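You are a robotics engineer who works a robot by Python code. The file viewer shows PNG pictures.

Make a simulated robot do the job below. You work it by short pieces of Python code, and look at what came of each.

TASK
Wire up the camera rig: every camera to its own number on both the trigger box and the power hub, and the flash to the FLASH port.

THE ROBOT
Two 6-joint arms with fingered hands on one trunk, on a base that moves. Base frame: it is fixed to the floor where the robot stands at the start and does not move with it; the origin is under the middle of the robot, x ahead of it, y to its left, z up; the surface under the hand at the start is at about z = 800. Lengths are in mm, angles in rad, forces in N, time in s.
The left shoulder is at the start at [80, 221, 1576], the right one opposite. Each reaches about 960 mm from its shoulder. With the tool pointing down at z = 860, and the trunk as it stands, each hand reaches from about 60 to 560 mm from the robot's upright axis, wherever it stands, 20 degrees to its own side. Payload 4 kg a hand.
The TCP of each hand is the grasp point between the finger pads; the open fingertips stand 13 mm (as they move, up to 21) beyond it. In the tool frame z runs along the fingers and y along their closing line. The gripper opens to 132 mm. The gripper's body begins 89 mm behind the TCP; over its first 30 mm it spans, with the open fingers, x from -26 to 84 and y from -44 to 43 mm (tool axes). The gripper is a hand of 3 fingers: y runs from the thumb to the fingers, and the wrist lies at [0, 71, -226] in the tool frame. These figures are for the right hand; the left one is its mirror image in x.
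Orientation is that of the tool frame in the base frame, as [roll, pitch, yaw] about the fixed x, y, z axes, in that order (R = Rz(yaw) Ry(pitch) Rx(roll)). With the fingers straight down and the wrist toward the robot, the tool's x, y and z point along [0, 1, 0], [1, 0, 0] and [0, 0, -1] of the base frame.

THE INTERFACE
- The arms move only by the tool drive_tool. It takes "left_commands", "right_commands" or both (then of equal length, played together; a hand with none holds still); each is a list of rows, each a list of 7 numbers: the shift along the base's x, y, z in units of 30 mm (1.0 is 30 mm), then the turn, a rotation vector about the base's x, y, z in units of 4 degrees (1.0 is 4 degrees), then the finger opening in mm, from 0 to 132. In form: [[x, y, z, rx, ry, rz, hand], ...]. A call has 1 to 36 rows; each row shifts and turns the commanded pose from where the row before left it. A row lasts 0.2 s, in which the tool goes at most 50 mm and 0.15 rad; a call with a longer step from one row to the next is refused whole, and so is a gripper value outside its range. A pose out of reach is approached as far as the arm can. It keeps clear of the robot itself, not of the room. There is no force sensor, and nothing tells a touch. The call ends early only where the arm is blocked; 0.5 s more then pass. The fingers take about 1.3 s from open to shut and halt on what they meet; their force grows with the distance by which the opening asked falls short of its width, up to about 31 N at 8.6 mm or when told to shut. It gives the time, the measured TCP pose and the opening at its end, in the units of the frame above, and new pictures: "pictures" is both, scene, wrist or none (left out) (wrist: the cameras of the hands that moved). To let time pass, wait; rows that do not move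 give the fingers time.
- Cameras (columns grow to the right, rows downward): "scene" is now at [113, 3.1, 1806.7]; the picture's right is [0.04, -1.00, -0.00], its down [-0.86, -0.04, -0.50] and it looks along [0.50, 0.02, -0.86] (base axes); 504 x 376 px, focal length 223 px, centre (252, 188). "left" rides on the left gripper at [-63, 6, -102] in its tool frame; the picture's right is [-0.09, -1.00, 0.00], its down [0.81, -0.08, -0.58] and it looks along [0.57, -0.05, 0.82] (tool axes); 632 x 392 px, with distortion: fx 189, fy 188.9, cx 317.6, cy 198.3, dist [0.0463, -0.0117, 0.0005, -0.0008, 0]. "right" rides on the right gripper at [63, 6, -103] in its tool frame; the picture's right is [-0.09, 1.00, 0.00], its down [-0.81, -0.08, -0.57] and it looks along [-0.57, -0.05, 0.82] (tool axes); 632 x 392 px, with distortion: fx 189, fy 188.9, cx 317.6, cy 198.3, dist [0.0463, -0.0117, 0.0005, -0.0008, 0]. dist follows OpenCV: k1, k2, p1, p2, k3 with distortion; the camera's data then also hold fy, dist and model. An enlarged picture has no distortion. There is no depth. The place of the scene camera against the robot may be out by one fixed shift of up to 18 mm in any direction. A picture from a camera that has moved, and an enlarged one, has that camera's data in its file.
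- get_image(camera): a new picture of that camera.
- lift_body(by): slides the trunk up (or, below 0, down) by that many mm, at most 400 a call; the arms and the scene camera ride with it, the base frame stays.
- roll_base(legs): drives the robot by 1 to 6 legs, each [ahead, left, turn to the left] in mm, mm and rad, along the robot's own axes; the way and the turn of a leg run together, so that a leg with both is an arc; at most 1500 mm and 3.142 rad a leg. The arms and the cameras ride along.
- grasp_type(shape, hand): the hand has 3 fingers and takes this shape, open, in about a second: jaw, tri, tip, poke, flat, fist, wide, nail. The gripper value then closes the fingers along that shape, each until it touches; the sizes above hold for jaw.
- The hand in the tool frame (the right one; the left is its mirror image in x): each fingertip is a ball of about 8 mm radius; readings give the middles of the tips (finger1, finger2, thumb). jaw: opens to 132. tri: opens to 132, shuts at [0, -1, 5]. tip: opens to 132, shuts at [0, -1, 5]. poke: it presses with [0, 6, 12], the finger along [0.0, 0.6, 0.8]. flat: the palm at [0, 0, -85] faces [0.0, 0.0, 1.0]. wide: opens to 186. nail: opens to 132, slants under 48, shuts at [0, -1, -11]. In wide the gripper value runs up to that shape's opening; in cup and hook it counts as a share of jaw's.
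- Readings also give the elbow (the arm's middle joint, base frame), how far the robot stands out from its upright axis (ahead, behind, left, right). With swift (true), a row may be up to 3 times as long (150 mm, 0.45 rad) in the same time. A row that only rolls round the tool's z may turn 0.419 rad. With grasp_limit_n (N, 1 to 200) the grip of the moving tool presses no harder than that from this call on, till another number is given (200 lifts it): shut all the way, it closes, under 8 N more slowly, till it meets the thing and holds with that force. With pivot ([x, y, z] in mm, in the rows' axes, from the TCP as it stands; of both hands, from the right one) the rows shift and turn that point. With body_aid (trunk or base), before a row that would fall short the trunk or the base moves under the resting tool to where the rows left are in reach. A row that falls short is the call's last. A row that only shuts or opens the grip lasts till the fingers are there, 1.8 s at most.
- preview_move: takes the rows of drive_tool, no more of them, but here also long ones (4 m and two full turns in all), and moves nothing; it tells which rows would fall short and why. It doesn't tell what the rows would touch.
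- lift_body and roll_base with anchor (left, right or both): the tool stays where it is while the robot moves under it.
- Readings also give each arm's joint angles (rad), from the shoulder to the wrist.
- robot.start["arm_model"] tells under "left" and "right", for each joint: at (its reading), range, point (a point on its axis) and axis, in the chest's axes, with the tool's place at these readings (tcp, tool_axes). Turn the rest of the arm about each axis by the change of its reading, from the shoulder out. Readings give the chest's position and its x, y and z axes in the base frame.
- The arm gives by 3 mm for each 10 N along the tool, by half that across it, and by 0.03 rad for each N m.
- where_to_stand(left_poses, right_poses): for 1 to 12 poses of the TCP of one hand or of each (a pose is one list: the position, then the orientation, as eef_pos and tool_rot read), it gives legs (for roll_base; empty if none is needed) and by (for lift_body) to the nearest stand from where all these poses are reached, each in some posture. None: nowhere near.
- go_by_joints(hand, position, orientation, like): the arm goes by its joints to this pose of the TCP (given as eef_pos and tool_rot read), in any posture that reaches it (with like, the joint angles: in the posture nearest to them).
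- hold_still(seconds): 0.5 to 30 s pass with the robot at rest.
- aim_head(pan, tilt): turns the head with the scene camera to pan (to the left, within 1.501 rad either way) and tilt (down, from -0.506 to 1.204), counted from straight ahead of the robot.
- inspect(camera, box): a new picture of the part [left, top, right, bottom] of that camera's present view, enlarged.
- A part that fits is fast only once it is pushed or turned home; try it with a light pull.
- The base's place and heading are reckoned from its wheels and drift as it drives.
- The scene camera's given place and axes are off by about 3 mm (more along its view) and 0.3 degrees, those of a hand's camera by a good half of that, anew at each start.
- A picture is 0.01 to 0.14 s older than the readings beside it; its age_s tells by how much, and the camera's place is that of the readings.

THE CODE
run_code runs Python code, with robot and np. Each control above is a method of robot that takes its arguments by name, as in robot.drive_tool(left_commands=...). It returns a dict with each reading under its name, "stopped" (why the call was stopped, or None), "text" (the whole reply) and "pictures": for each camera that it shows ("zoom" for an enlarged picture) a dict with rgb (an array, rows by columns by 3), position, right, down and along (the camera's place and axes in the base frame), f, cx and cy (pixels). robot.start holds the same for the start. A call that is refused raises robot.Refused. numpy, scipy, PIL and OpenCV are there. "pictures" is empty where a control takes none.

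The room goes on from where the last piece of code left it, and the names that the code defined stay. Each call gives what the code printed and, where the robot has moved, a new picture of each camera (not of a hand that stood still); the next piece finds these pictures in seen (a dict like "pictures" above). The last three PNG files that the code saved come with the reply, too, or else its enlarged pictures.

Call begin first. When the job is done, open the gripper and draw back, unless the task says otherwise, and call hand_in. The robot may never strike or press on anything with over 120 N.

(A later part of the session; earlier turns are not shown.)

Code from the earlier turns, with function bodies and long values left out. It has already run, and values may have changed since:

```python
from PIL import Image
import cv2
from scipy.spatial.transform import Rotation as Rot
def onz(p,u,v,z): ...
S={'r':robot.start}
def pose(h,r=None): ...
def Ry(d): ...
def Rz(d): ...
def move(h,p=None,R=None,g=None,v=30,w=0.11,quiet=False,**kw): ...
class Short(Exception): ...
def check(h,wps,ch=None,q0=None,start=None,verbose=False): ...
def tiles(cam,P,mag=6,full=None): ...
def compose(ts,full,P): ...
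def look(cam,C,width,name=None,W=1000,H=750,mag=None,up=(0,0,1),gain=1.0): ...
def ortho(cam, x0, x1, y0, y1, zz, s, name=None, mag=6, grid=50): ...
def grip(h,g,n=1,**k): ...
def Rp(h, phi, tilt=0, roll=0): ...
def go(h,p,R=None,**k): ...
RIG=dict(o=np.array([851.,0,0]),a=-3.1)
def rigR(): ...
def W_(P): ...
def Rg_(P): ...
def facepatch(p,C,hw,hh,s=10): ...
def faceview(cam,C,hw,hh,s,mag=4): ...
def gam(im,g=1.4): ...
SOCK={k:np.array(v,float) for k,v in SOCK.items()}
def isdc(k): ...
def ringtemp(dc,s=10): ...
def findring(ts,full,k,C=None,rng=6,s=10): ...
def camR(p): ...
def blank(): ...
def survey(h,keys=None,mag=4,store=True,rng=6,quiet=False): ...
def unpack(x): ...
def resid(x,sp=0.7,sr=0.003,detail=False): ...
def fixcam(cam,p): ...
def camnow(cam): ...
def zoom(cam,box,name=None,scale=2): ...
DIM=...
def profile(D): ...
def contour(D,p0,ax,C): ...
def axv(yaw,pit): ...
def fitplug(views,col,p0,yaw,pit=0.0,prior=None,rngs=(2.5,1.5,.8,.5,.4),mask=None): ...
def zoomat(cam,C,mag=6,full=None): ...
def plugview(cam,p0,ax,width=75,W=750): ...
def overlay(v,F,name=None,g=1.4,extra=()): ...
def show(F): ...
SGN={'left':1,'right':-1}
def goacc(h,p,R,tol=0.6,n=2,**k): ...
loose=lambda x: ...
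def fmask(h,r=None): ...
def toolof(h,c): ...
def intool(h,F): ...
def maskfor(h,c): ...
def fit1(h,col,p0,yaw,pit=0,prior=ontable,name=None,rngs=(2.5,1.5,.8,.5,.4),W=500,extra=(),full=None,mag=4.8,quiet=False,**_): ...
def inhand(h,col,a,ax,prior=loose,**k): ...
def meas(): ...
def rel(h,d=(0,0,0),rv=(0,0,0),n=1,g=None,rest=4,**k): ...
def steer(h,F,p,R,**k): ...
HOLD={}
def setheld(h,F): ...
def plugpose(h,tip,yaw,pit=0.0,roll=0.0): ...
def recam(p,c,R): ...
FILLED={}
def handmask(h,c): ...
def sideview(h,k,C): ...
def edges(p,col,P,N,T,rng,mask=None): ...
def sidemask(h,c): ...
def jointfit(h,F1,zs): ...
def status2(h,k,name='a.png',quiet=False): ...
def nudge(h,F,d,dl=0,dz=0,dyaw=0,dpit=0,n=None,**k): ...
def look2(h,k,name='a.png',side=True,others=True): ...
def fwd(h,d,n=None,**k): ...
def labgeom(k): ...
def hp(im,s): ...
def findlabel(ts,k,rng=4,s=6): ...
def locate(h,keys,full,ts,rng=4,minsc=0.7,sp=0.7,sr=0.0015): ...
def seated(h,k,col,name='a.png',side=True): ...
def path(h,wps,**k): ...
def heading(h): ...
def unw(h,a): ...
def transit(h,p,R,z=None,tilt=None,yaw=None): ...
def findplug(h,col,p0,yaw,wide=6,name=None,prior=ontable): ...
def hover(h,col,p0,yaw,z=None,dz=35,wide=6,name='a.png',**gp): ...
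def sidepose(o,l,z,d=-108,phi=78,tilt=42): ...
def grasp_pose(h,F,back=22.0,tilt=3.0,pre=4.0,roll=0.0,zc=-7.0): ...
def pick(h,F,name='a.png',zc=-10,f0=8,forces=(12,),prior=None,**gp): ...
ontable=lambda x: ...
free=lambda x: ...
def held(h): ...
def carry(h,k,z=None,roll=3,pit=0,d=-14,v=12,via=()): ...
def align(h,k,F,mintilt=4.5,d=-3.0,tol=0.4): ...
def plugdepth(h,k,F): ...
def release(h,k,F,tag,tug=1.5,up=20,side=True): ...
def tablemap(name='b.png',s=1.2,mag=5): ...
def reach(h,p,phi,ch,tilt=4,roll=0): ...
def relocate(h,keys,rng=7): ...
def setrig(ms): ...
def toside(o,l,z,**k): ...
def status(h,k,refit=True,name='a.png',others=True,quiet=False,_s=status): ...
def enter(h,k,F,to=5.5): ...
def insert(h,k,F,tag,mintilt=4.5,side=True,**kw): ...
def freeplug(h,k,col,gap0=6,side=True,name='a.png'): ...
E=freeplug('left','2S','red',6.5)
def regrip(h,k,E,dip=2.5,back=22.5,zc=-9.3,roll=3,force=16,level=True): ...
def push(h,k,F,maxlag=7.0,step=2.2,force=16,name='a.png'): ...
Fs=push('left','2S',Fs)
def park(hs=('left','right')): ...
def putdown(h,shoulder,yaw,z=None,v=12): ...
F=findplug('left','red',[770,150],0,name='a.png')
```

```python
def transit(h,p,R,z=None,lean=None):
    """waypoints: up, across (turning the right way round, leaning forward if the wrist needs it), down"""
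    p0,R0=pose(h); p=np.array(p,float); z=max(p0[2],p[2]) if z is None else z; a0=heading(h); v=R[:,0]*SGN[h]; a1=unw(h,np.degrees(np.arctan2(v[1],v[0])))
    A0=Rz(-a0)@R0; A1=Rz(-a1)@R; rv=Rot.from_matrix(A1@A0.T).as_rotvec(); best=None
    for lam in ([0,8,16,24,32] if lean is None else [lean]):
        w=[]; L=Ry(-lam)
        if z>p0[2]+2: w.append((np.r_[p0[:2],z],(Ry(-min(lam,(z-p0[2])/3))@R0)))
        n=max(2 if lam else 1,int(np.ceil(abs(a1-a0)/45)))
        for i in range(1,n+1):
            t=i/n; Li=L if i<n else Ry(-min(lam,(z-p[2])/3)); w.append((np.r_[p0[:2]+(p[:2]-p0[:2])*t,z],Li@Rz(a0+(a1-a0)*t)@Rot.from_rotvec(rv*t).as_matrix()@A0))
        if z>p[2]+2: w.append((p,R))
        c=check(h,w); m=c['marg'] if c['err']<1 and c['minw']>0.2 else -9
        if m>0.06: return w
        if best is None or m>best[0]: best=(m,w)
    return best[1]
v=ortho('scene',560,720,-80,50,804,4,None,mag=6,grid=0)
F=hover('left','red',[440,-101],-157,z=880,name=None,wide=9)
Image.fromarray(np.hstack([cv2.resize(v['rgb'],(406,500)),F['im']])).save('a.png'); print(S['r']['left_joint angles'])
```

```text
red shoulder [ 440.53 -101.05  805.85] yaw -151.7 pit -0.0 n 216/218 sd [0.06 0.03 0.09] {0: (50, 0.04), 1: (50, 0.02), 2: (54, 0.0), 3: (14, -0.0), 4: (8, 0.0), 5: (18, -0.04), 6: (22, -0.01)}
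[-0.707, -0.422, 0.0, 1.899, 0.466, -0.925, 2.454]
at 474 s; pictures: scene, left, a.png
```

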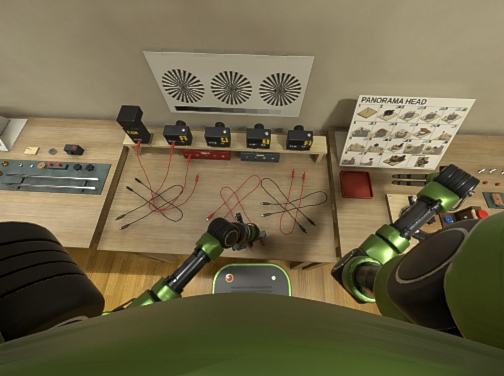

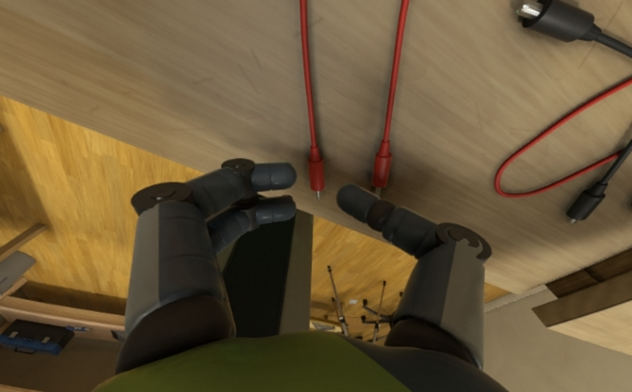

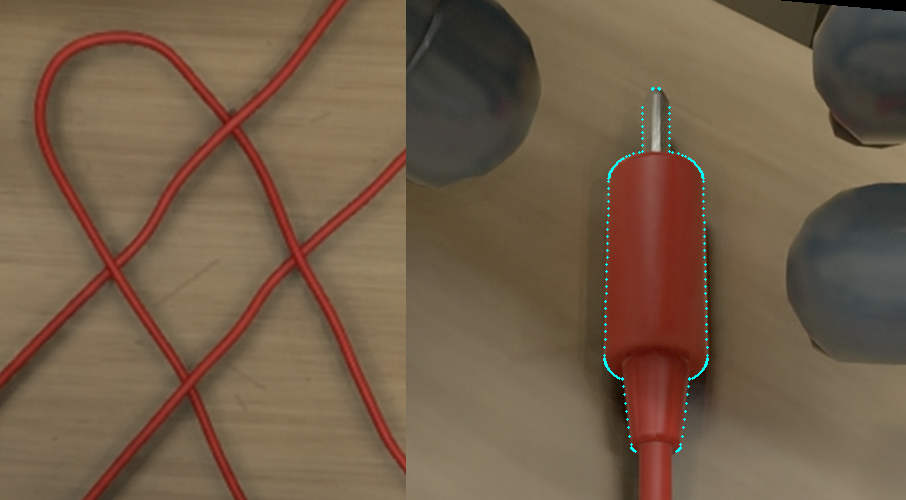

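```python
path('left',transit('left',[590,-25,900],Rp('left',200,0))); rel('left')
a=ortho('left',575,705,-75,45,804,6,None,mag=4,grid=0)
path('right',transit('right',[665,-265,900],Rp('right',0,0),z=980)); rel('right')
b=ortho('right',555,685,-330,-200,804,6,None,mag=4,grid=0)
Image.fromarray(np.hstack([gam(a['rgb'],1.3),gam(b['rgb'],1.8)])).save('a.png')
c=ortho('scene',560,720,190,370,804,4,'b.png',mag=6,grid=0)
```

```text
at 485 s; pictures: scene, right, left, a.png, b.png
```

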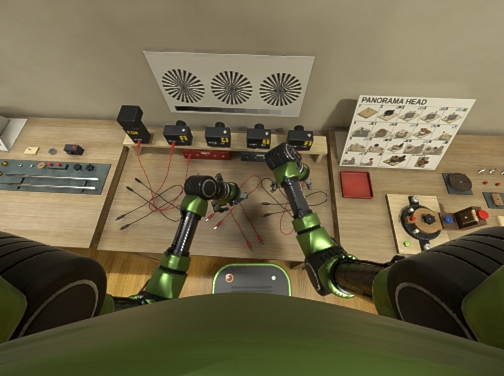

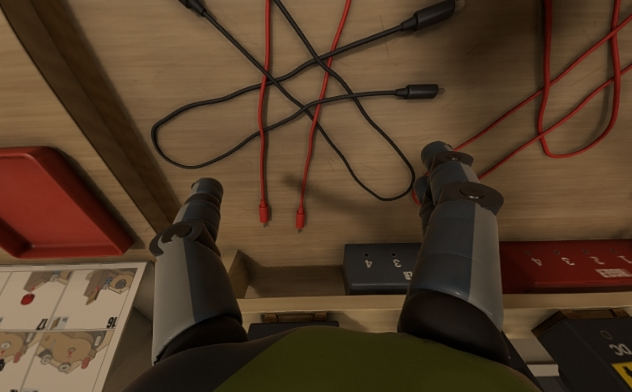

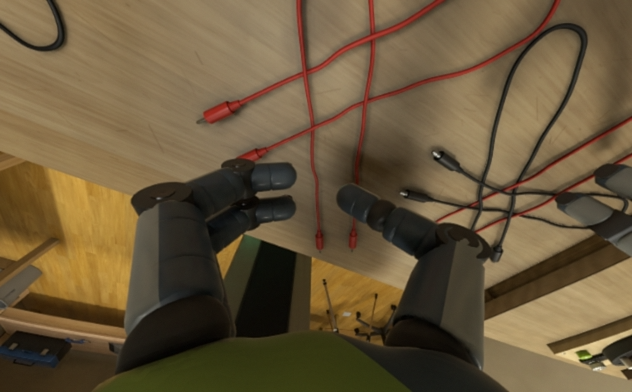

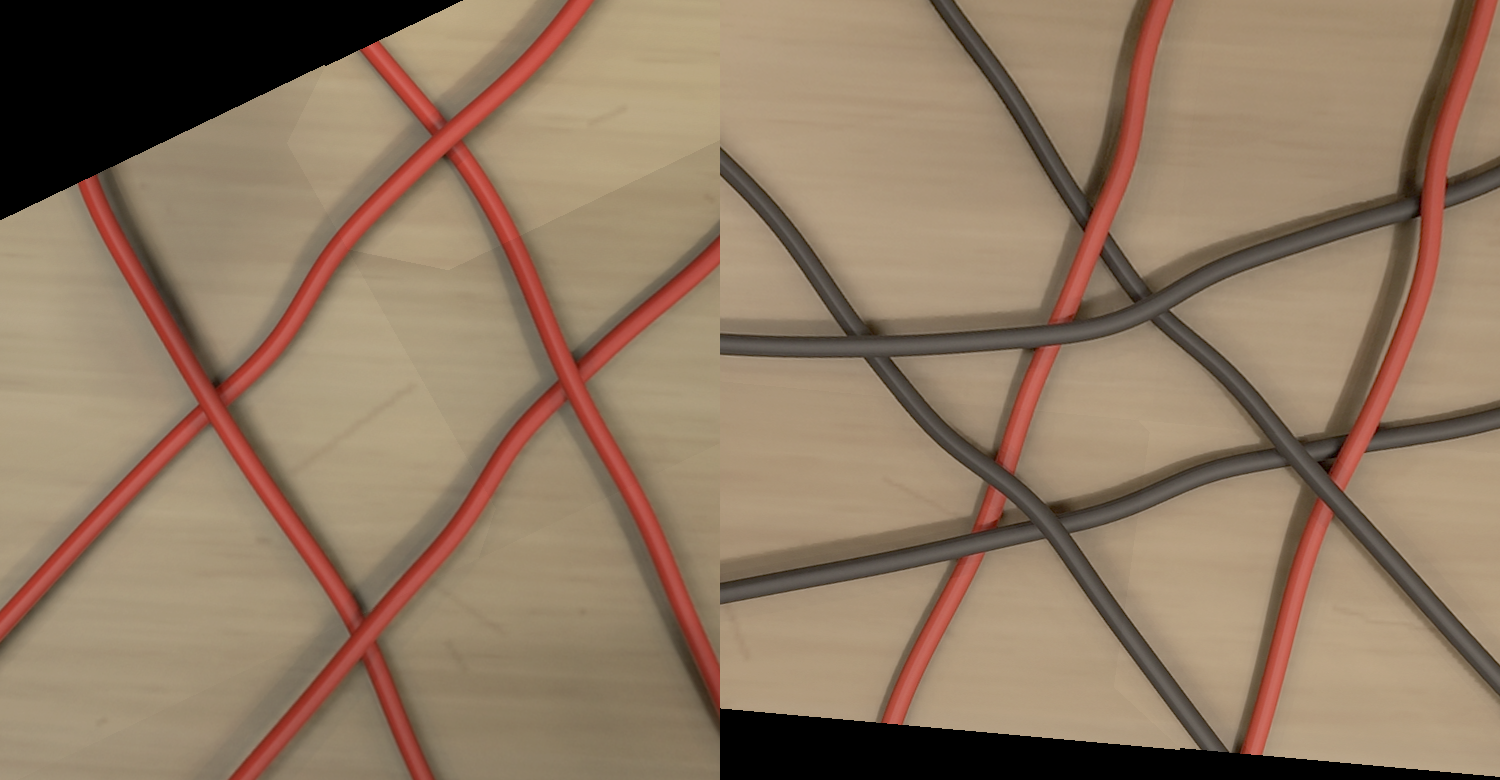

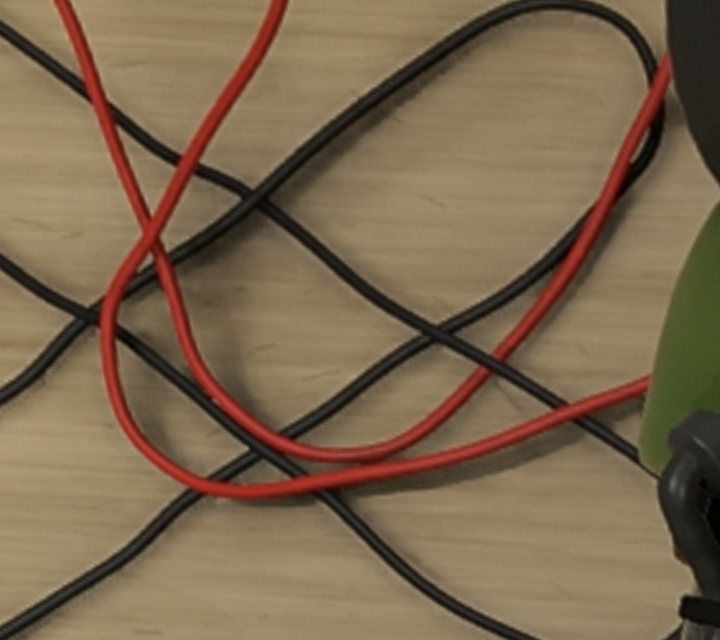

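```python
def shove(h,F,g=46):
    p,R=grasp_pose(h,F,tilt=1,pre=0); steer(h,F,p+[0,0,16],R,n=3,g=16)
    F=fit1(h,F['col'],F['p'],F['yaw'],quiet=True); p,R=grasp_pose(h,F,tilt=1,pre=0); steer(h,F,p+[0,0,3],R,n=5)
    for gg in np.linspace(20,g,5): grip(h,gg,1)
    grip(h,24,2); rel(h,[0,0,22],n=3)
    return findplug(h,F['col'],F['p'],F['yaw'],wide=3)
path('right',transit('right',[680,-380,1000],Rp('right',0,25)))
F=hover('left','red',[463,-141],-152,z=870,name=None,wide=6)
F=shove('left',F); Image.fromarray(F['im']).save('a.png')
```

```text
red shoulder [ 463.91 -143.67  805.71] yaw -151.5 pit -0.1 n 214/216 sd [0.06 0.04 0.09] {0: (50, 0.01), 1: (48, -0.04), 2: (54, -0.04), 3: (14, 0.02), 4: (8, -0.1), 5: (18, -0.04), 6: (22, -0.03)}
red shoulder [ 463.98 -143.78  805.67] yaw -151.5 pit -0.1 n 198/214 sd [0.06 0.04 0.09] {0: (50, -0.0), 1: (38, -0.09), 2: (54, -0.03), 3: (14, 0.02), 4: (2, -0.21), 5: (18, -0.04), 6: (22, -0.06)}
at 502 s; pictures: scene, right, left, a.png
```

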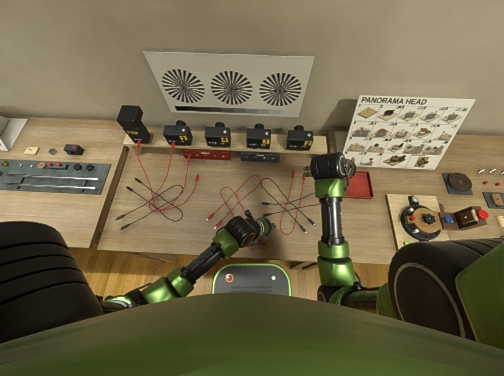

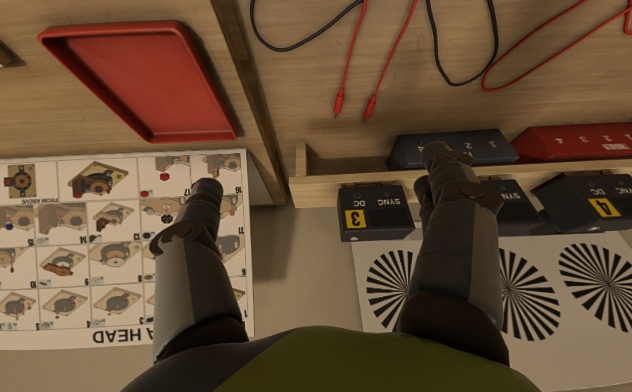

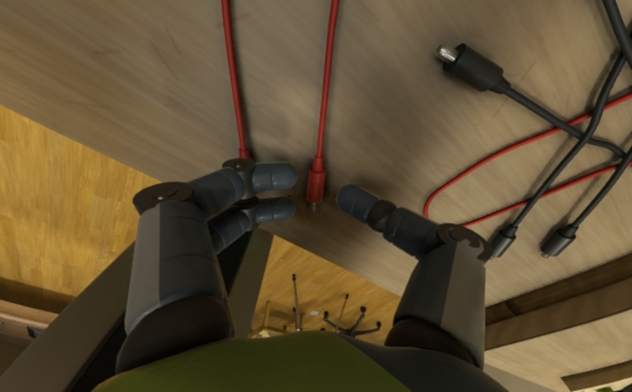

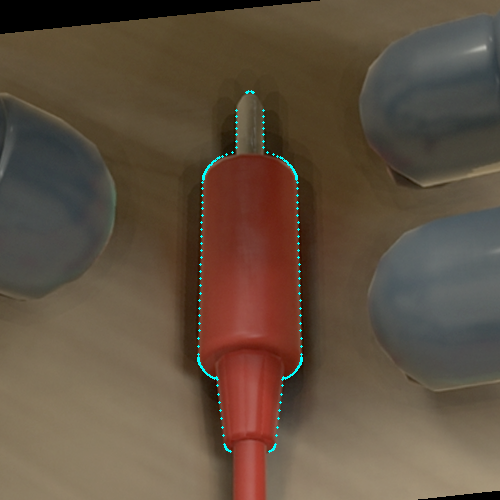

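```python
c=camnow('left'); lat=np.cross([0,0,1],F['ax'])
for uv in ((243,155),(236,100)):
    q=onz(c,*uv,805.5); print(q,(q-F['p'])@F['ax'],(q-F['p'])@lat)
O=ortho('scene',400,540,-190,-30,805,3,'a.png',mag=6,grid=20)
```

```text
[467.98 -84.58 805.5 ] -31.804692193012347 -50.08875401168601
[496.97 -69.73 805.5 ] -64.36523199078445 -49.27755537830992
at 502 s; pictures: a.png
```

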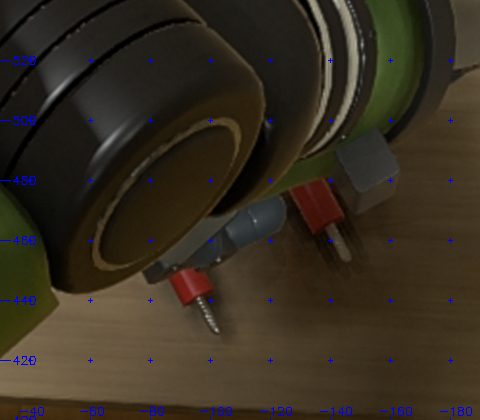

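```python
grip('left',18,2)
Fb=pick('left',F,name='b.png'); assert S['r']['left_finger_gap']>5.3
def carry(h,k,z=None,roll=3,pit=0,d=-14,v=12,via=(),lift=40):
    p1,R=plugpose(h,W_(SOCK[k]+[-50,0,8]),RIG['a'],pit,roll); p2,_=plugpose(h,W_(SOCK[k]+[d,0,0]),RIG['a'],pit,roll); gs=[]
    if lift: p0,R0=pose(h); path(h,transit(h,p0+[0,0,lift],R0),v=v,w=0.07)
    for q in list(via)+[(p1,R)]:
        w=transit(h,q[0],q[1],z); c=check(h,w); assert c['err']<1 and c['marg']>0.02,c
        for u in w: move(h,*u,v=v,w=0.07,quiet=True); gs.append(held(h))
    path(h,[(p2,R)],v=8); rel(h); gs.append(held(h)); print('gaps',gs)
carry('left','T1',z=860,via=[([660,20,860],Rp('left',45,10))])
toside('right',-150,900)
Fs=status2('left','T1')
```

```text
above [21.49 -2.02 -0.94] [ 463.79 -144.58  806.38] 188
down [21.75 -1.32 -5.94] 184 zmid -7.2
gaps [6.1, 6.1, 5.1]
  in tool [21.83 -1.24 -5.71] yaw -5.5 dip 4.0 tip [34.84 -2.5  -4.81] n 92 | world [ 463.32 -142.98  814.33] -149.7 -1.0
  zmid -7.2
Traceback (most recent call last):
  File "code81", line 3, in <module>
    Fb=pick('left',F,name='b.png'); assert S['r']['left_finger_gap']>5.3
                                           ^^^^^^^^^^^^^^^^^^^^^^^^^^^^^
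AssertionError
at 513 s; pictures: scene, left, b.png
```

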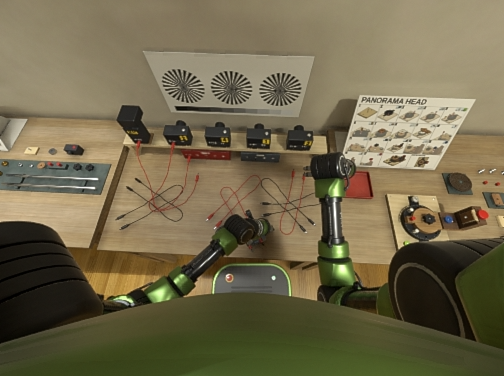

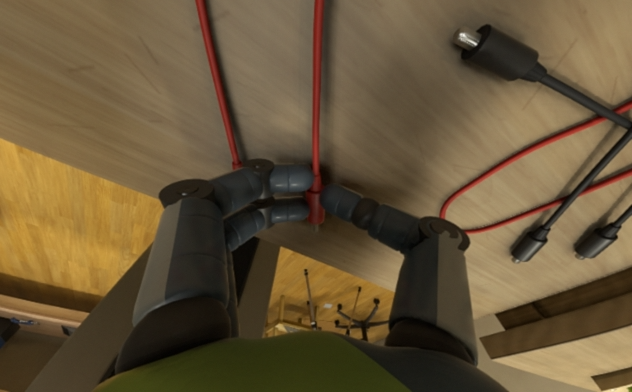

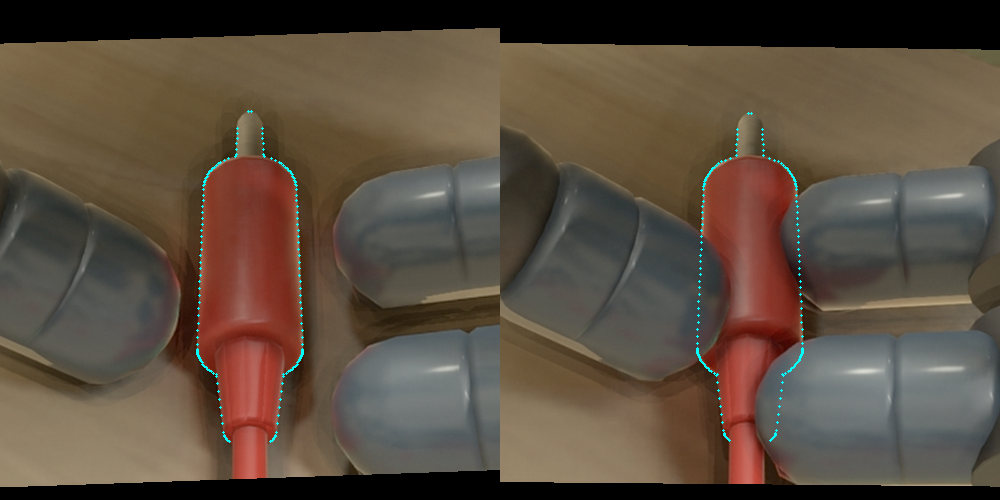

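```python
def carry(h,k,z=None,roll=3,pit=0,d=-14,v=12,via=(),lift=40):
    p1,R=plugpose(h,W_(SOCK[k]+[-50,0,8]),RIG['a'],pit,roll); p2,_=plugpose(h,W_(SOCK[k]+[d,0,0]),RIG['a'],pit,roll); gs=[]
    if lift: p0,R0=pose(h); path(h,transit(h,p0+[0,0,lift],R0),v=v,w=0.07)
    for q in list(via)+[(p1,R)]:
        w=transit(h,q[0],q[1],z); c=check(h,w); assert c['err']<1 and c['marg']>0.02,c
        for u in w: move(h,*u,v=v,w=0.07,quiet=True); gs.append(held(h))
    path(h,[(p2,R)],v=8); rel(h); gs.append(held(h)); print('gaps',gs)
carry('left','T1',z=855,via=[([660,20,855],Rp('left',45,10))])
toside('right',-150,900)
Fs=status2('left','T1')
```

```text
Traceback (most recent call last):
  File "code82", line 9, in <module>
    carry('left','T1',z=855,via=[([660,20,855],Rp('left',45,10))])
    ~~~~~^^^^^^^^^^^^^^^^^^^^^^^^^^^^^^^^^^^^^^^^^^^^^^^^^^^^^^^^^
  File "code82", line 6, in carry
    w=transit(h,q[0],q[1],z); c=check(h,w); assert c['err']<1 and c['marg']>0.02,c
                                                   ^^^^^^^^^^^^^^^^^^^^^^^^^^^^^
AssertionError: {'q': array([-0.41,  0.17,  0.  ,  1.38, -0.43, -2.13, -0.43]), 'marg': np.float64(-0.126), 'err': np.float64(0.0), 'minw': np.float64(0.89)}
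at 515 s; pictures: scene, left
```

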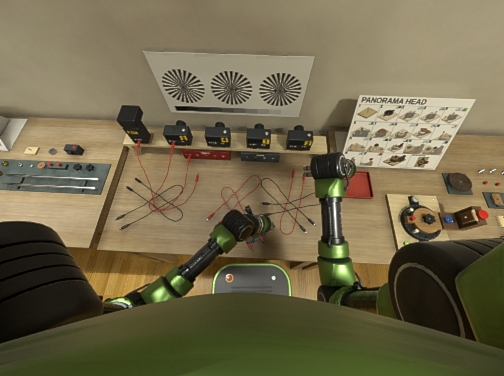

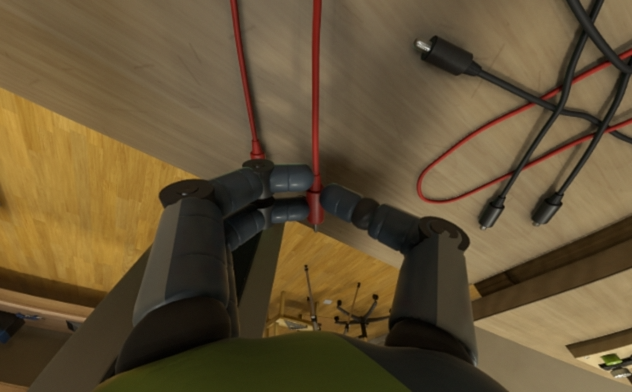

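```python
carry('left','T1',lift=0,via=[([560,-50,885],Ry(-12)@Rp('left',140,0)),([670,30,880],Ry(-26)@Rp('left',60,0)),([750,100,850],Ry(-12)@Rp('left',15,0))])
toside('right',-150,900)
Fs=status2('left','T1')
```

```text
LOST, gap 0.1
Traceback (most recent call last):
  File "code83", line 2, in <module>
    carry('left','T1',lift=0,via=[([560,-50,885],Ry(-12)@Rp('left',140,0)),([670,30,880],Ry(-26)@Rp('left',60,0)),([750,100,850],Ry(-12)@Rp('left',15,0))])
    ~~~~~^^^^^^^^^^^^^^^^^^^^^^^^^^^^^^^^^^^^^^^^^^^^^^^^^^^^^^^^^^^^^^^^^^^^^^^^^^^^^^^^^^^^^^^^^^^^^^^^^^^^^^^^^^^^^^^^^^^^^^^^^^^^^^^^^^^^^^^^^^^^^^^^^^
  File "code82", line 7, in carry
    for u in w: move(h,*u,v=v,w=0.07,quiet=True); gs.append(held(h))
                                                            ~~~~^^^
  File "code58", line 5, in held
    if g<2.5: print('LOST, gap',g); raise Short()
                                    ^^^^^^^^^^^^^
Short
at 521 s; pictures: scene, left
```

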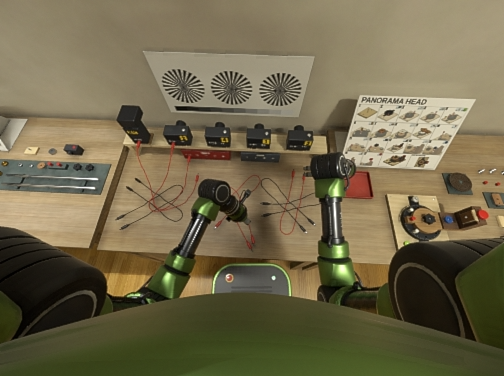

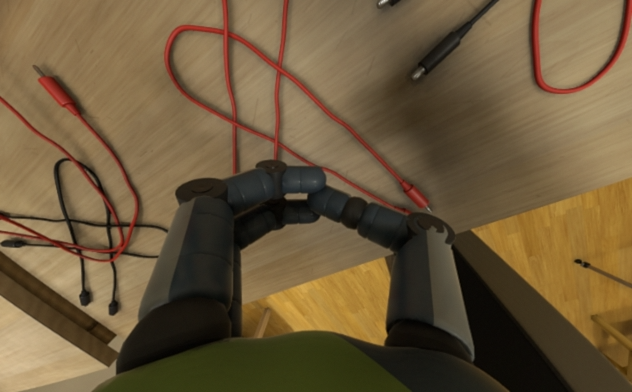

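```python
def grasp_pose(h,F,back=19.5,tilt=3.0,pre=3.0,roll=0.0,zc=-7.0):
    sg=1 if h=='right' else -1
    R=Rp(h,F['yaw']+sg*pre,tilt,sg*roll); mid=F['p']-back*axv(F['x'][3],0)
    return mid-R@np.array([0,-0.5,zc]),R
c=camnow('left'); a=onz(c,425,205,805.85); b=onz(c,407,186,805.85); yw=np.degrees(np.arctan2(*(a-b)[1::-1])); print(a,yw)
F=hover('left','red',a,yw,z=890,name='a.png',wide=6,dz=45)
```

```text
[ 461.3  -111.85  805.85] -167.18579323443024
red shoulder [ 459.58 -110.69  805.64] yaw -166.2 pit -0.1 n 213/226 sd [0.06 0.02 0.09] {0: (50, -0.04), 1: (44, -0.06), 2: (56, -0.04), 3: (16, 0.04), 4: (5, -0.2), 5: (18, -0.06), 6: (24, -0.05)}
at 527 s; pictures: scene, left, a.png
```

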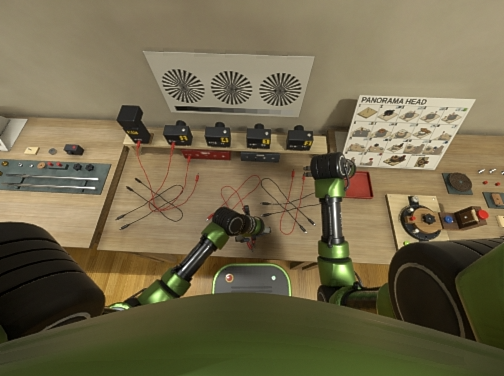

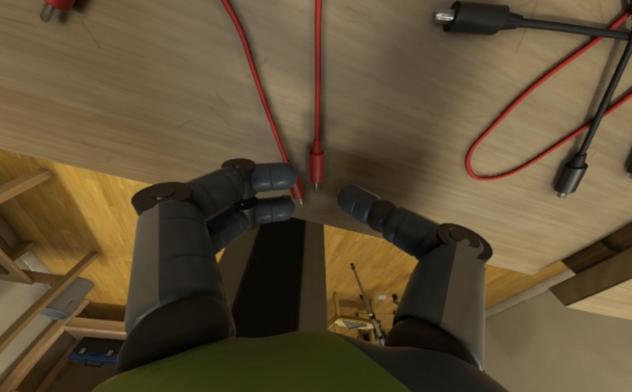

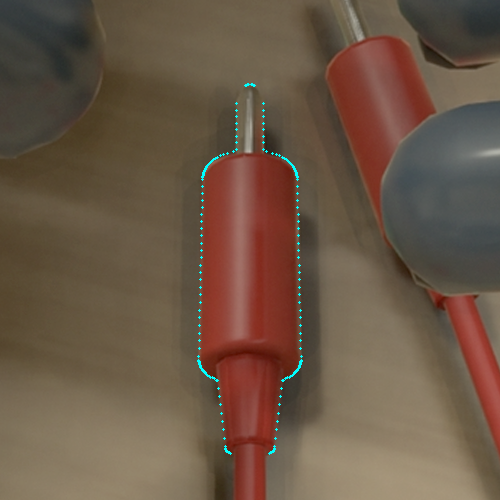

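```python
def slide(h,F,vec,back=22,g=13,z=803.0,dyaw=0,name='a.png',wide=9):
    R=Rp(h,F['yaw'],1); p=F['p']-back*axv(F['x'][3],0); p[2]=z+(F['p'][2]-805.85)
    steer(h,F,p+[0,0,16],R,n=3,g=g); F1=fit1(h,F['col'],F['p'],F['yaw'],quiet=True)
    p=F1['p']-back*axv(F1['x'][3],0); p[2]=z; steer(h,F1,p,R,n=4); grip(h,8,2)
    vec=np.array([*vec,0.]); rel(h,vec,[0,0,dyaw],n=min(30,max(int(np.linalg.norm(vec)/5)+1,int(abs(dyaw)/4)))); grip(h,18,2); rel(h,[0,0,30],n=3,g=18); grip(h,24,1)
    q=p+vec+Rz(dyaw)@(back*F['ax'])
    return findplug(h,F['col'],q,F['yaw']+dyaw,wide=wide,name=name)
F=slide('left',F,[18,-42],back=33,z=806)
```

```text
red shoulder [ 478.67 -155.9   805.87] yaw -155.1 pit 0.0 n 206/208 sd [0.07 0.03 0.09] {0: (50, 0.06), 1: (48, 0.03), 2: (52, -0.0), 3: (14, -0.03), 4: (6, 0.03), 5: (16, -0.02), 6: (20, 0.01)}
at 537 s; pictures: scene, left, a.png
```

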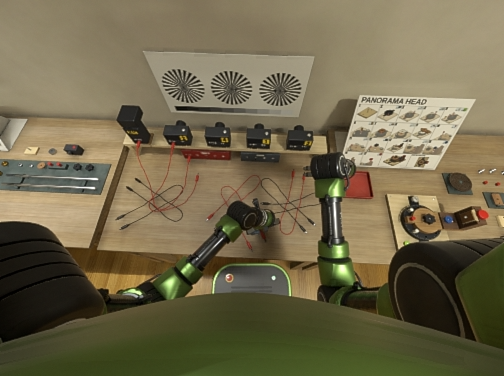

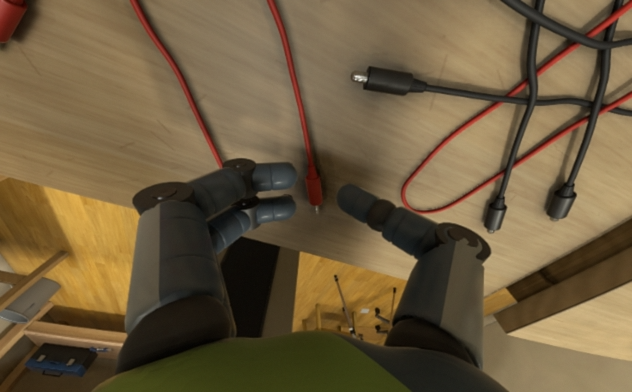

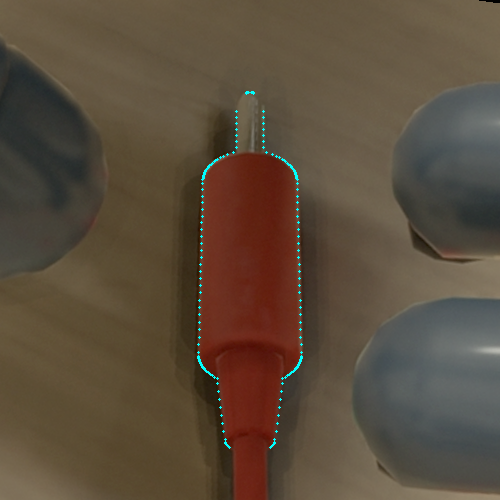

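```python
grip('left',21,1)
Fb=pick('left',F,name='b.png')
for p,R in [([510,-135,835],Rp('left',185,2)),([535,-100,838],Ry(-6)@Rp('left',160,0)),([565,-60,840],Ry(-12)@Rp('left',135,0))]:
    path('left',[(p,R)],v=10,w=0.07); rel('left'); print(held('left')); Fb=inhand('left','red',Fb['a'],Fb['axt'],name='a.png')
```

```text
above [19.18 -1.71 -1.58] [ 479.22 -153.7   805.59] 190
down [19.17 -0.33 -6.28] 186 zmid -7.4
gaps [7.9, 7.8, 6.8]
  in tool [19.24 -1.1  -7.02] yaw -4.8 dip 3.1 tip [32.27 -2.2  -6.32] n 97 | world [ 480.47 -155.19  817.16] -153.2 -0.1
  zmid -8.1
6.8
  in tool [19.53 -1.17 -6.69] yaw -4.9 dip 2.7 tip [32.57 -2.3  -6.08] n 94 | world [ 488.75 -138.3   842.24] -170.4 -0.3
6.9
  in tool [19.88 -1.13 -6.36] yaw -4.8 dip 2.0 tip [32.93 -2.23 -5.89] n 100 | world [513.05 -93.36 841.42] 164.5 -7.7
6.9
  in tool [20.23 -1.14 -5.92] yaw -4.7 dip 1.4 tip [33.28 -2.22 -5.6 ] n 99 | world [547.63 -46.38 844.88] 138.9 -10.4
at 556 s; pictures: scene, left, b.png, a.png
```

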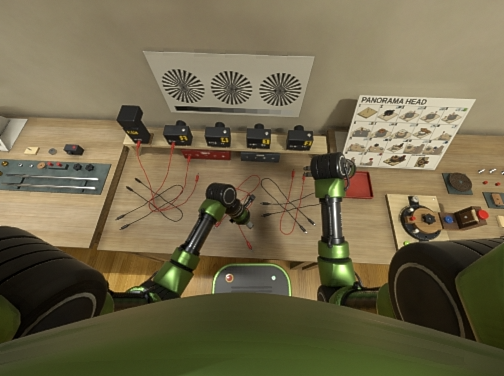

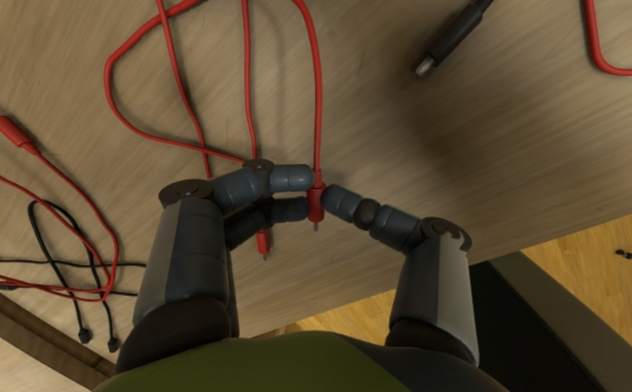

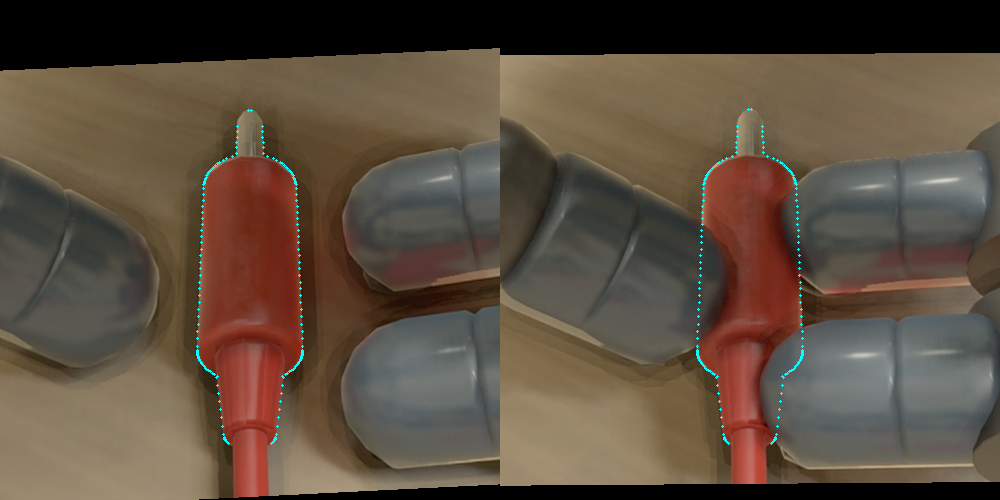

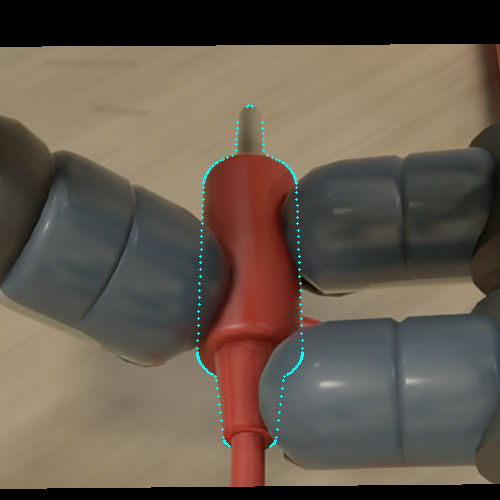

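```python
for p,R in [([615,-10,850],Ry(-22)@Rp('left',100,0)),([675,35,852],Ry(-22)@Rp('left',60,0)),([745,95,840],Ry(-10)@Rp('left',18,0))]:
    path('left',[(p,R)],v=10,w=0.07); rel('left'); print(held('left')); Fb=inhand('left','red',Fb['a'],Fb['axt'],name='b.png')
setheld('left',Fb)
carry('left','T1',lift=0,pit=2)
toside('right',-150,900)
Fs=status2('left','T1')
```

```text
6.9
  in tool [20.68 -1.18 -5.4 ] yaw -4.6 dip 0.9 tip [33.74 -2.24 -5.2 ] n 102 | world [609.09   8.94 851.79] 103.1 -6.5
6.8
  in tool [20.45 -1.13 -5.7 ] yaw -4.7 dip 0.9 tip [33.5  -2.2  -5.51] n 104 | world [679.68  52.97 860.16] 66.0 8.7
6.8
  in tool [20.25 -1.12 -5.95] yaw -4.8 dip 0.9 tip [33.3  -2.22 -5.74] n 103 | world [762.39 104.16 850.01] 23.3 8.3
gaps [6.8, 6.8, 6.8]
T1 tip(d,l,z) [-11.55   0.96  -0.06] yaw 0.1 pit 3.0 n 117 side 14 | mono [-12.59   0.97   0.86] 2.2 | slip [ 0.43 -0.2   0.36] rings T1 T2 t1 tf t2 12
at 579 s; pictures: scene, right, left, b.png, a.png
```

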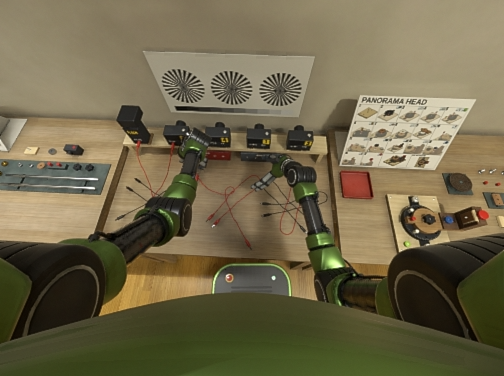

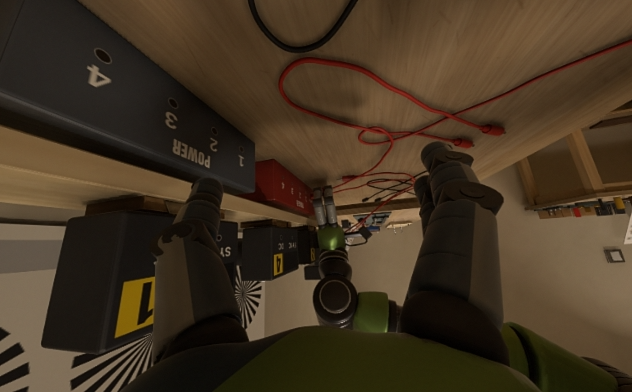

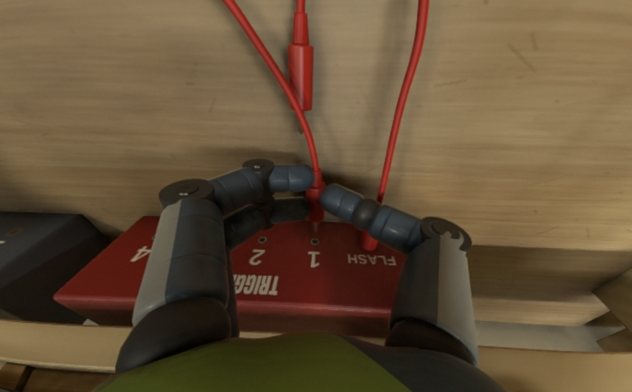

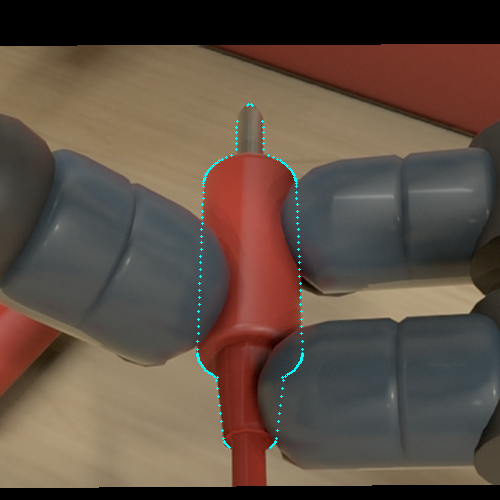

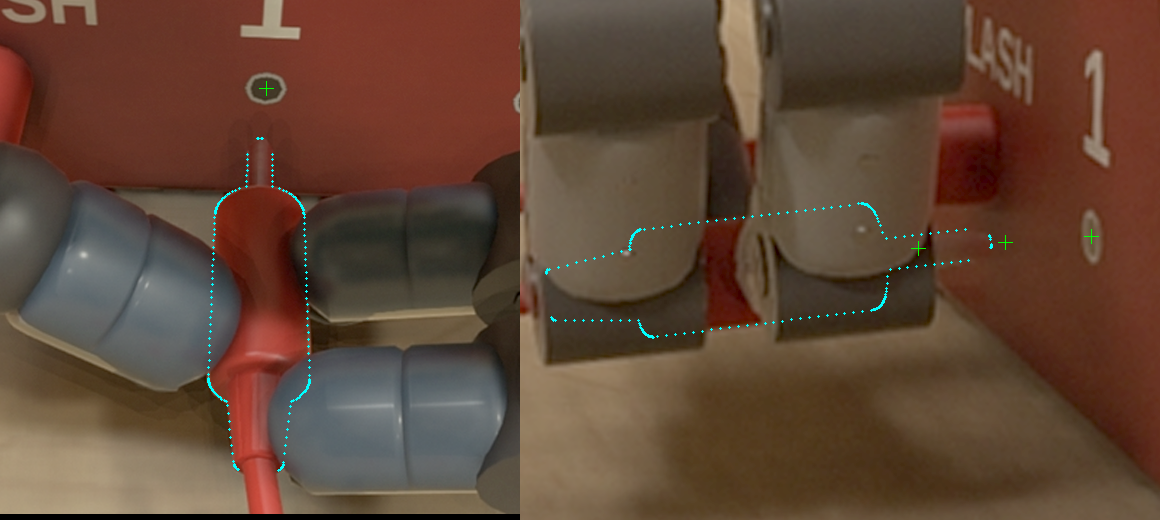

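```python
def release(h,k,F,tag,tug=1.5,up=20,side=True,g=16):
    fwd(h,-(F['cmd']-F['tip'][0])-tug); F2=status(h,k,refit=False,name=None,quiet=True); print('after light pull, hand',F2['tip'])
    fwd(h,tug*0.7,n=1); grip(h,g,3); rel(h,rigR()@[-3,0,12],n=3); rel(h,rigR()@[-17,0,up-12],n=3,g=22); FILLED[k]=tag
    return seated(h,k,F['col'],side=side)
def finish(h,k,F,tag,roll=0,dip=4.5,side=True,g=16,maxlag=8):
    col=F['col']; fwd(h,-max(0,F['cmd']-F['tip'][0]-0.5),n=1); grip(h,g,3); rel(h,rigR()@[-1.5,0,-1])
    E=freeplug(h,k,col,DIM[col]['Lp']-F['tip'][0]+0.5,side=side); S['E']=E
    assert E['n']>90 and DIM[col]['Lp']-E['gap']>2 and abs(E['pit'])<9
    F=regrip(h,k,E,dip=dip,roll=roll); F=push(h,k,F,maxlag=maxlag); S['F']=F
    if F['E']['gap']>0.3: print('not home'); raise Short()
    return release(h,k,F,tag,side=side,g=g)
Fs=align('left','T1',Fs,mintilt=1.5); Fs=enter('left','T1',Fs,to=6.5)
Fz=finish('left','T1',Fs,'D',roll=-4)
```

```text
dip 0.2, plug pitch 1.3
T1 [-6.69  0.17  0.02] y0.2 p1.5 5
T1 [-2.87 -0.63  0.22] y0.1 p1.4 4
T1 [-3.09  0.44  0.42] y0.1 p1.4 4
T1 [-2.76  0.51 -0.75] y0.1 p1.4 5
T1 [-2.62 -0.48  0.2 ] y0.2 p1.5 4
T1 [ 2.52 -0.05  0.63] y0.1 p1.5 3
T1 [ 5.06  0.19 -0.55] y0.1 p1.5 5
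plug depth 1.9, 3.2 n 91
plug [-10.09  -0.33   0.38] yaw 1.8 pit 1.1 n 177
T1 [3.16 0.38 0.19] y1.7 p0.7 7
hold [22.27 -1.65 -7.81]
gap 6.8
T1 [2.9  0.23 0.48] y1.8 p1.0 4
T1 [ 2.96 -0.24  0.06] y0.3 p0.3 6
cmd 5.2 hand [3.15 0.05 0.47] plug gap 10.0 n 77 grip 6.8 4
cmd 7.4 hand [5.16 0.24 0.76] plug gap 7.7 n 84 grip 6.8 5
cmd 9.6 hand [6.52 0.68 0.27] plug gap 6.9 n 87 grip 6.8 4
cmd 11.8 hand [ 7.26  0.49 -0.01] plug gap 6.7 n 86 grip 6.9 4
cmd 14.0 hand [7.71 0.41 0.13] plug gap 6.4 n 84 grip 6.9 4
cmd 15.7 hand [8.57 0.25 0.28] plug gap 6.2 n 91 grip 6.9 4
cmd 16.6 hand [9.83 0.53 0.5 ] plug gap 6.1 n 83 grip 7.1 4
slipping
not home
Traceback (most recent call last):
  File "code88", line 14, in <module>
    Fz=finish('left','T1',Fs,'D',roll=-4)
  File "code88", line 11, in finish
    if F['E']['gap']>0.3: print('not home'); raise Short()
                                             ^^^^^^^^^^^^^
Short
at 608 s; pictures: scene, left, a.png
```

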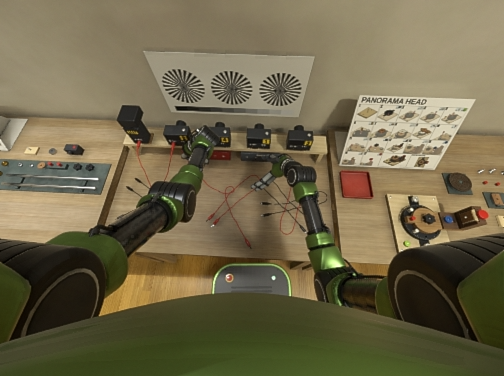

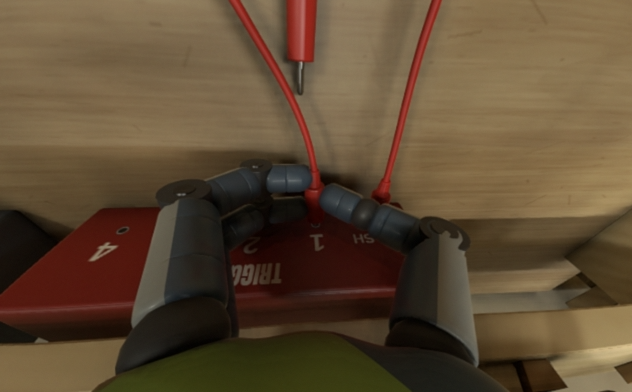

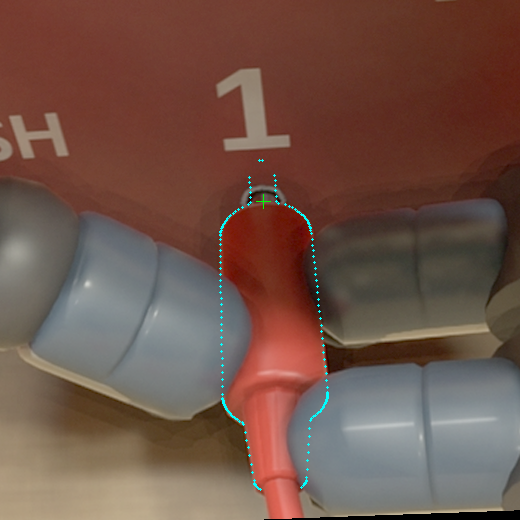

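```python
def push(h,k,F,maxlag=8.0,step=2.0,force=26,name='a.png',zb=0.4):
    Lp=DIM[F['col']]['Lp']; cmd=F['cmd']; lv=Lp+20; grip(h,0,4,grasp_limit_n=force); F=status(h,k,refit=False,name=None,quiet=True); E=plugdepth(h,k,F)
    for i in range(14):
        lag=cmd-F['tip'][0]; s_=min(step,maxlag-lag)
        if s_<0.7: print('lag limit'); break
        ey=E['yaw']-RIG['a']; ey=(ey+180)%360-180
        dl=np.clip(0.7*30*np.radians(ey),-.9,.9); dz=np.clip(0.6*(lv*np.radians(F['rp'])+zb-F['tip'][2]),-.8,.9)
        rel(h,rigR()@[s_,dl,dz],n=2); cmd+=s_; F=status(h,k,refit=False,name=None,quiet=True); E=plugdepth(h,k,F)
        print('cmd %.1f hand'%cmd,F['tip'],'gap %.1f yaw %.1f pit %.1f n %d grip %.1f'%(E['gap'],E['yaw']-RIG['a'],E['pit'],E['n'],S['r'][h+'_finger_gap'])); held(h)
        if E['gap']<0.1 and F['tip'][0]>Lp-0.8 and cmd-F['tip'][0]>1.5: print('home'); break
        if F['tip'][0]>Lp+3.5: print('hand far'); break
        if F['tip'][0]-(Lp-E['gap'])>2.8 and E['gap']>3 and cmd-F['tip'][0]>2: print('slipping'); break
    F['cmd']=cmd; F['E']=E
    Image.fromarray(overlay(F['v'],E,extra=[W_(SOCK[k])],g=1.7)).save(name)
    return F
def finish(h,k,F,tag,roll=0,dip=4.5,side=True,g=16,maxlag=8,force=26):
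    col=F['col']; E=F.get('E') or plugdepth(h,k,F); fwd(h,-max(0,F['cmd']-F['tip'][0]-1.0),n=1); grip(h,g,3); rel(h,rigR()@[-1.5,0,-1])
    E=freeplug(h,k,col,E['gap'],side=side); S['E']=E
    assert E['n']>90 and DIM[col]['Lp']-E['gap']>2 and abs(E['pit'])<9
    F=regrip(h,k,E,dip=dip,roll=roll); F=push(h,k,F,maxlag=maxlag,force=force); S['F']=F
    if F['E']['gap']>0.3: print('not home'); raise Short()
    return release(h,k,F,tag,side=side,g=g)
Fz=finish('left','T1',S['F'],'D',roll=-4)
```

```text
plug [-5.26 -0.3   0.18] yaw 1.5 pit 2.8 n 198
T1 [6.18 0.34 0.53] y1.3 p2.4 4
T1 [8.26 0.38 0.73] y1.3 p2.5 4
hold [21.96 -1.54 -7.54]
gap 5.6
T1 [7.79 0.11 1.17] y1.5 p2.8 4
T1 [7.61 0.3  0.3 ] y0.1 p0.1 4
cmd 9.8 hand [ 8.    0.78 -0.12] gap 4.3 yaw 2.1 pit -0.4 n 72 grip 5.6
cmd 11.8 hand [ 8.13  1.   -0.14] gap 4.2 yaw 1.9 pit -0.3 n 67 grip 5.6
cmd 13.8 hand [ 8.5   1.24 -0.18] gap 4.1 yaw 1.7 pit -0.3 n 72 grip 5.6
cmd 15.8 hand [ 9.59  1.63 -0.54] gap 3.2 yaw 1.2 pit -0.1 n 76 grip 5.7
cmd 17.6 hand [ 9.91  1.91 -0.39] gap 3.0 yaw 0.9 pit -0.1 n 75 grip 5.6
lag limit
not home
Traceback (most recent call last):
  File "code89", line 24, in <module>
    Fz=finish('left','T1',S['F'],'D',roll=-4)
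  File "code89", line 22, in finish
    if F['E']['gap']>0.3: print('not home'); raise Short()
                                             ^^^^^^^^^^^^^
Short
at 627 s; pictures: scene, a.png
```

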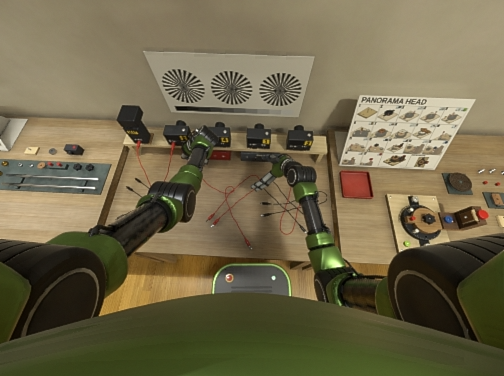

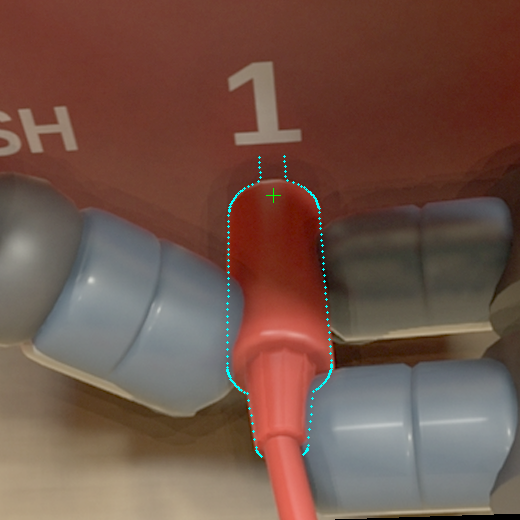

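```python
a=look2('left','T1',None)['im']; print(S['r']['left_fingertips']); Fs=S['F']
fwd('left',-6.5); grip('left',16,3); E=freeplug('left','T1','red',3,name='b.png')
Image.fromarray(a).save('a.png')
```

```text
T1 tip [ 9.91  1.91 -0.4 ] yaw 0.1 pit 0.0 T4 t1 t2 t4 gap 5.6
[[-11.8, 9.3, -10.8], [12.4, 12.4, -11.2], [0.6, -9.5, -14.1]]
plug [-4.59  0.1   0.8 ] yaw 0.2 pit -0.7 n 161
at 630 s; pictures: scene, left, b.png, a.png
```

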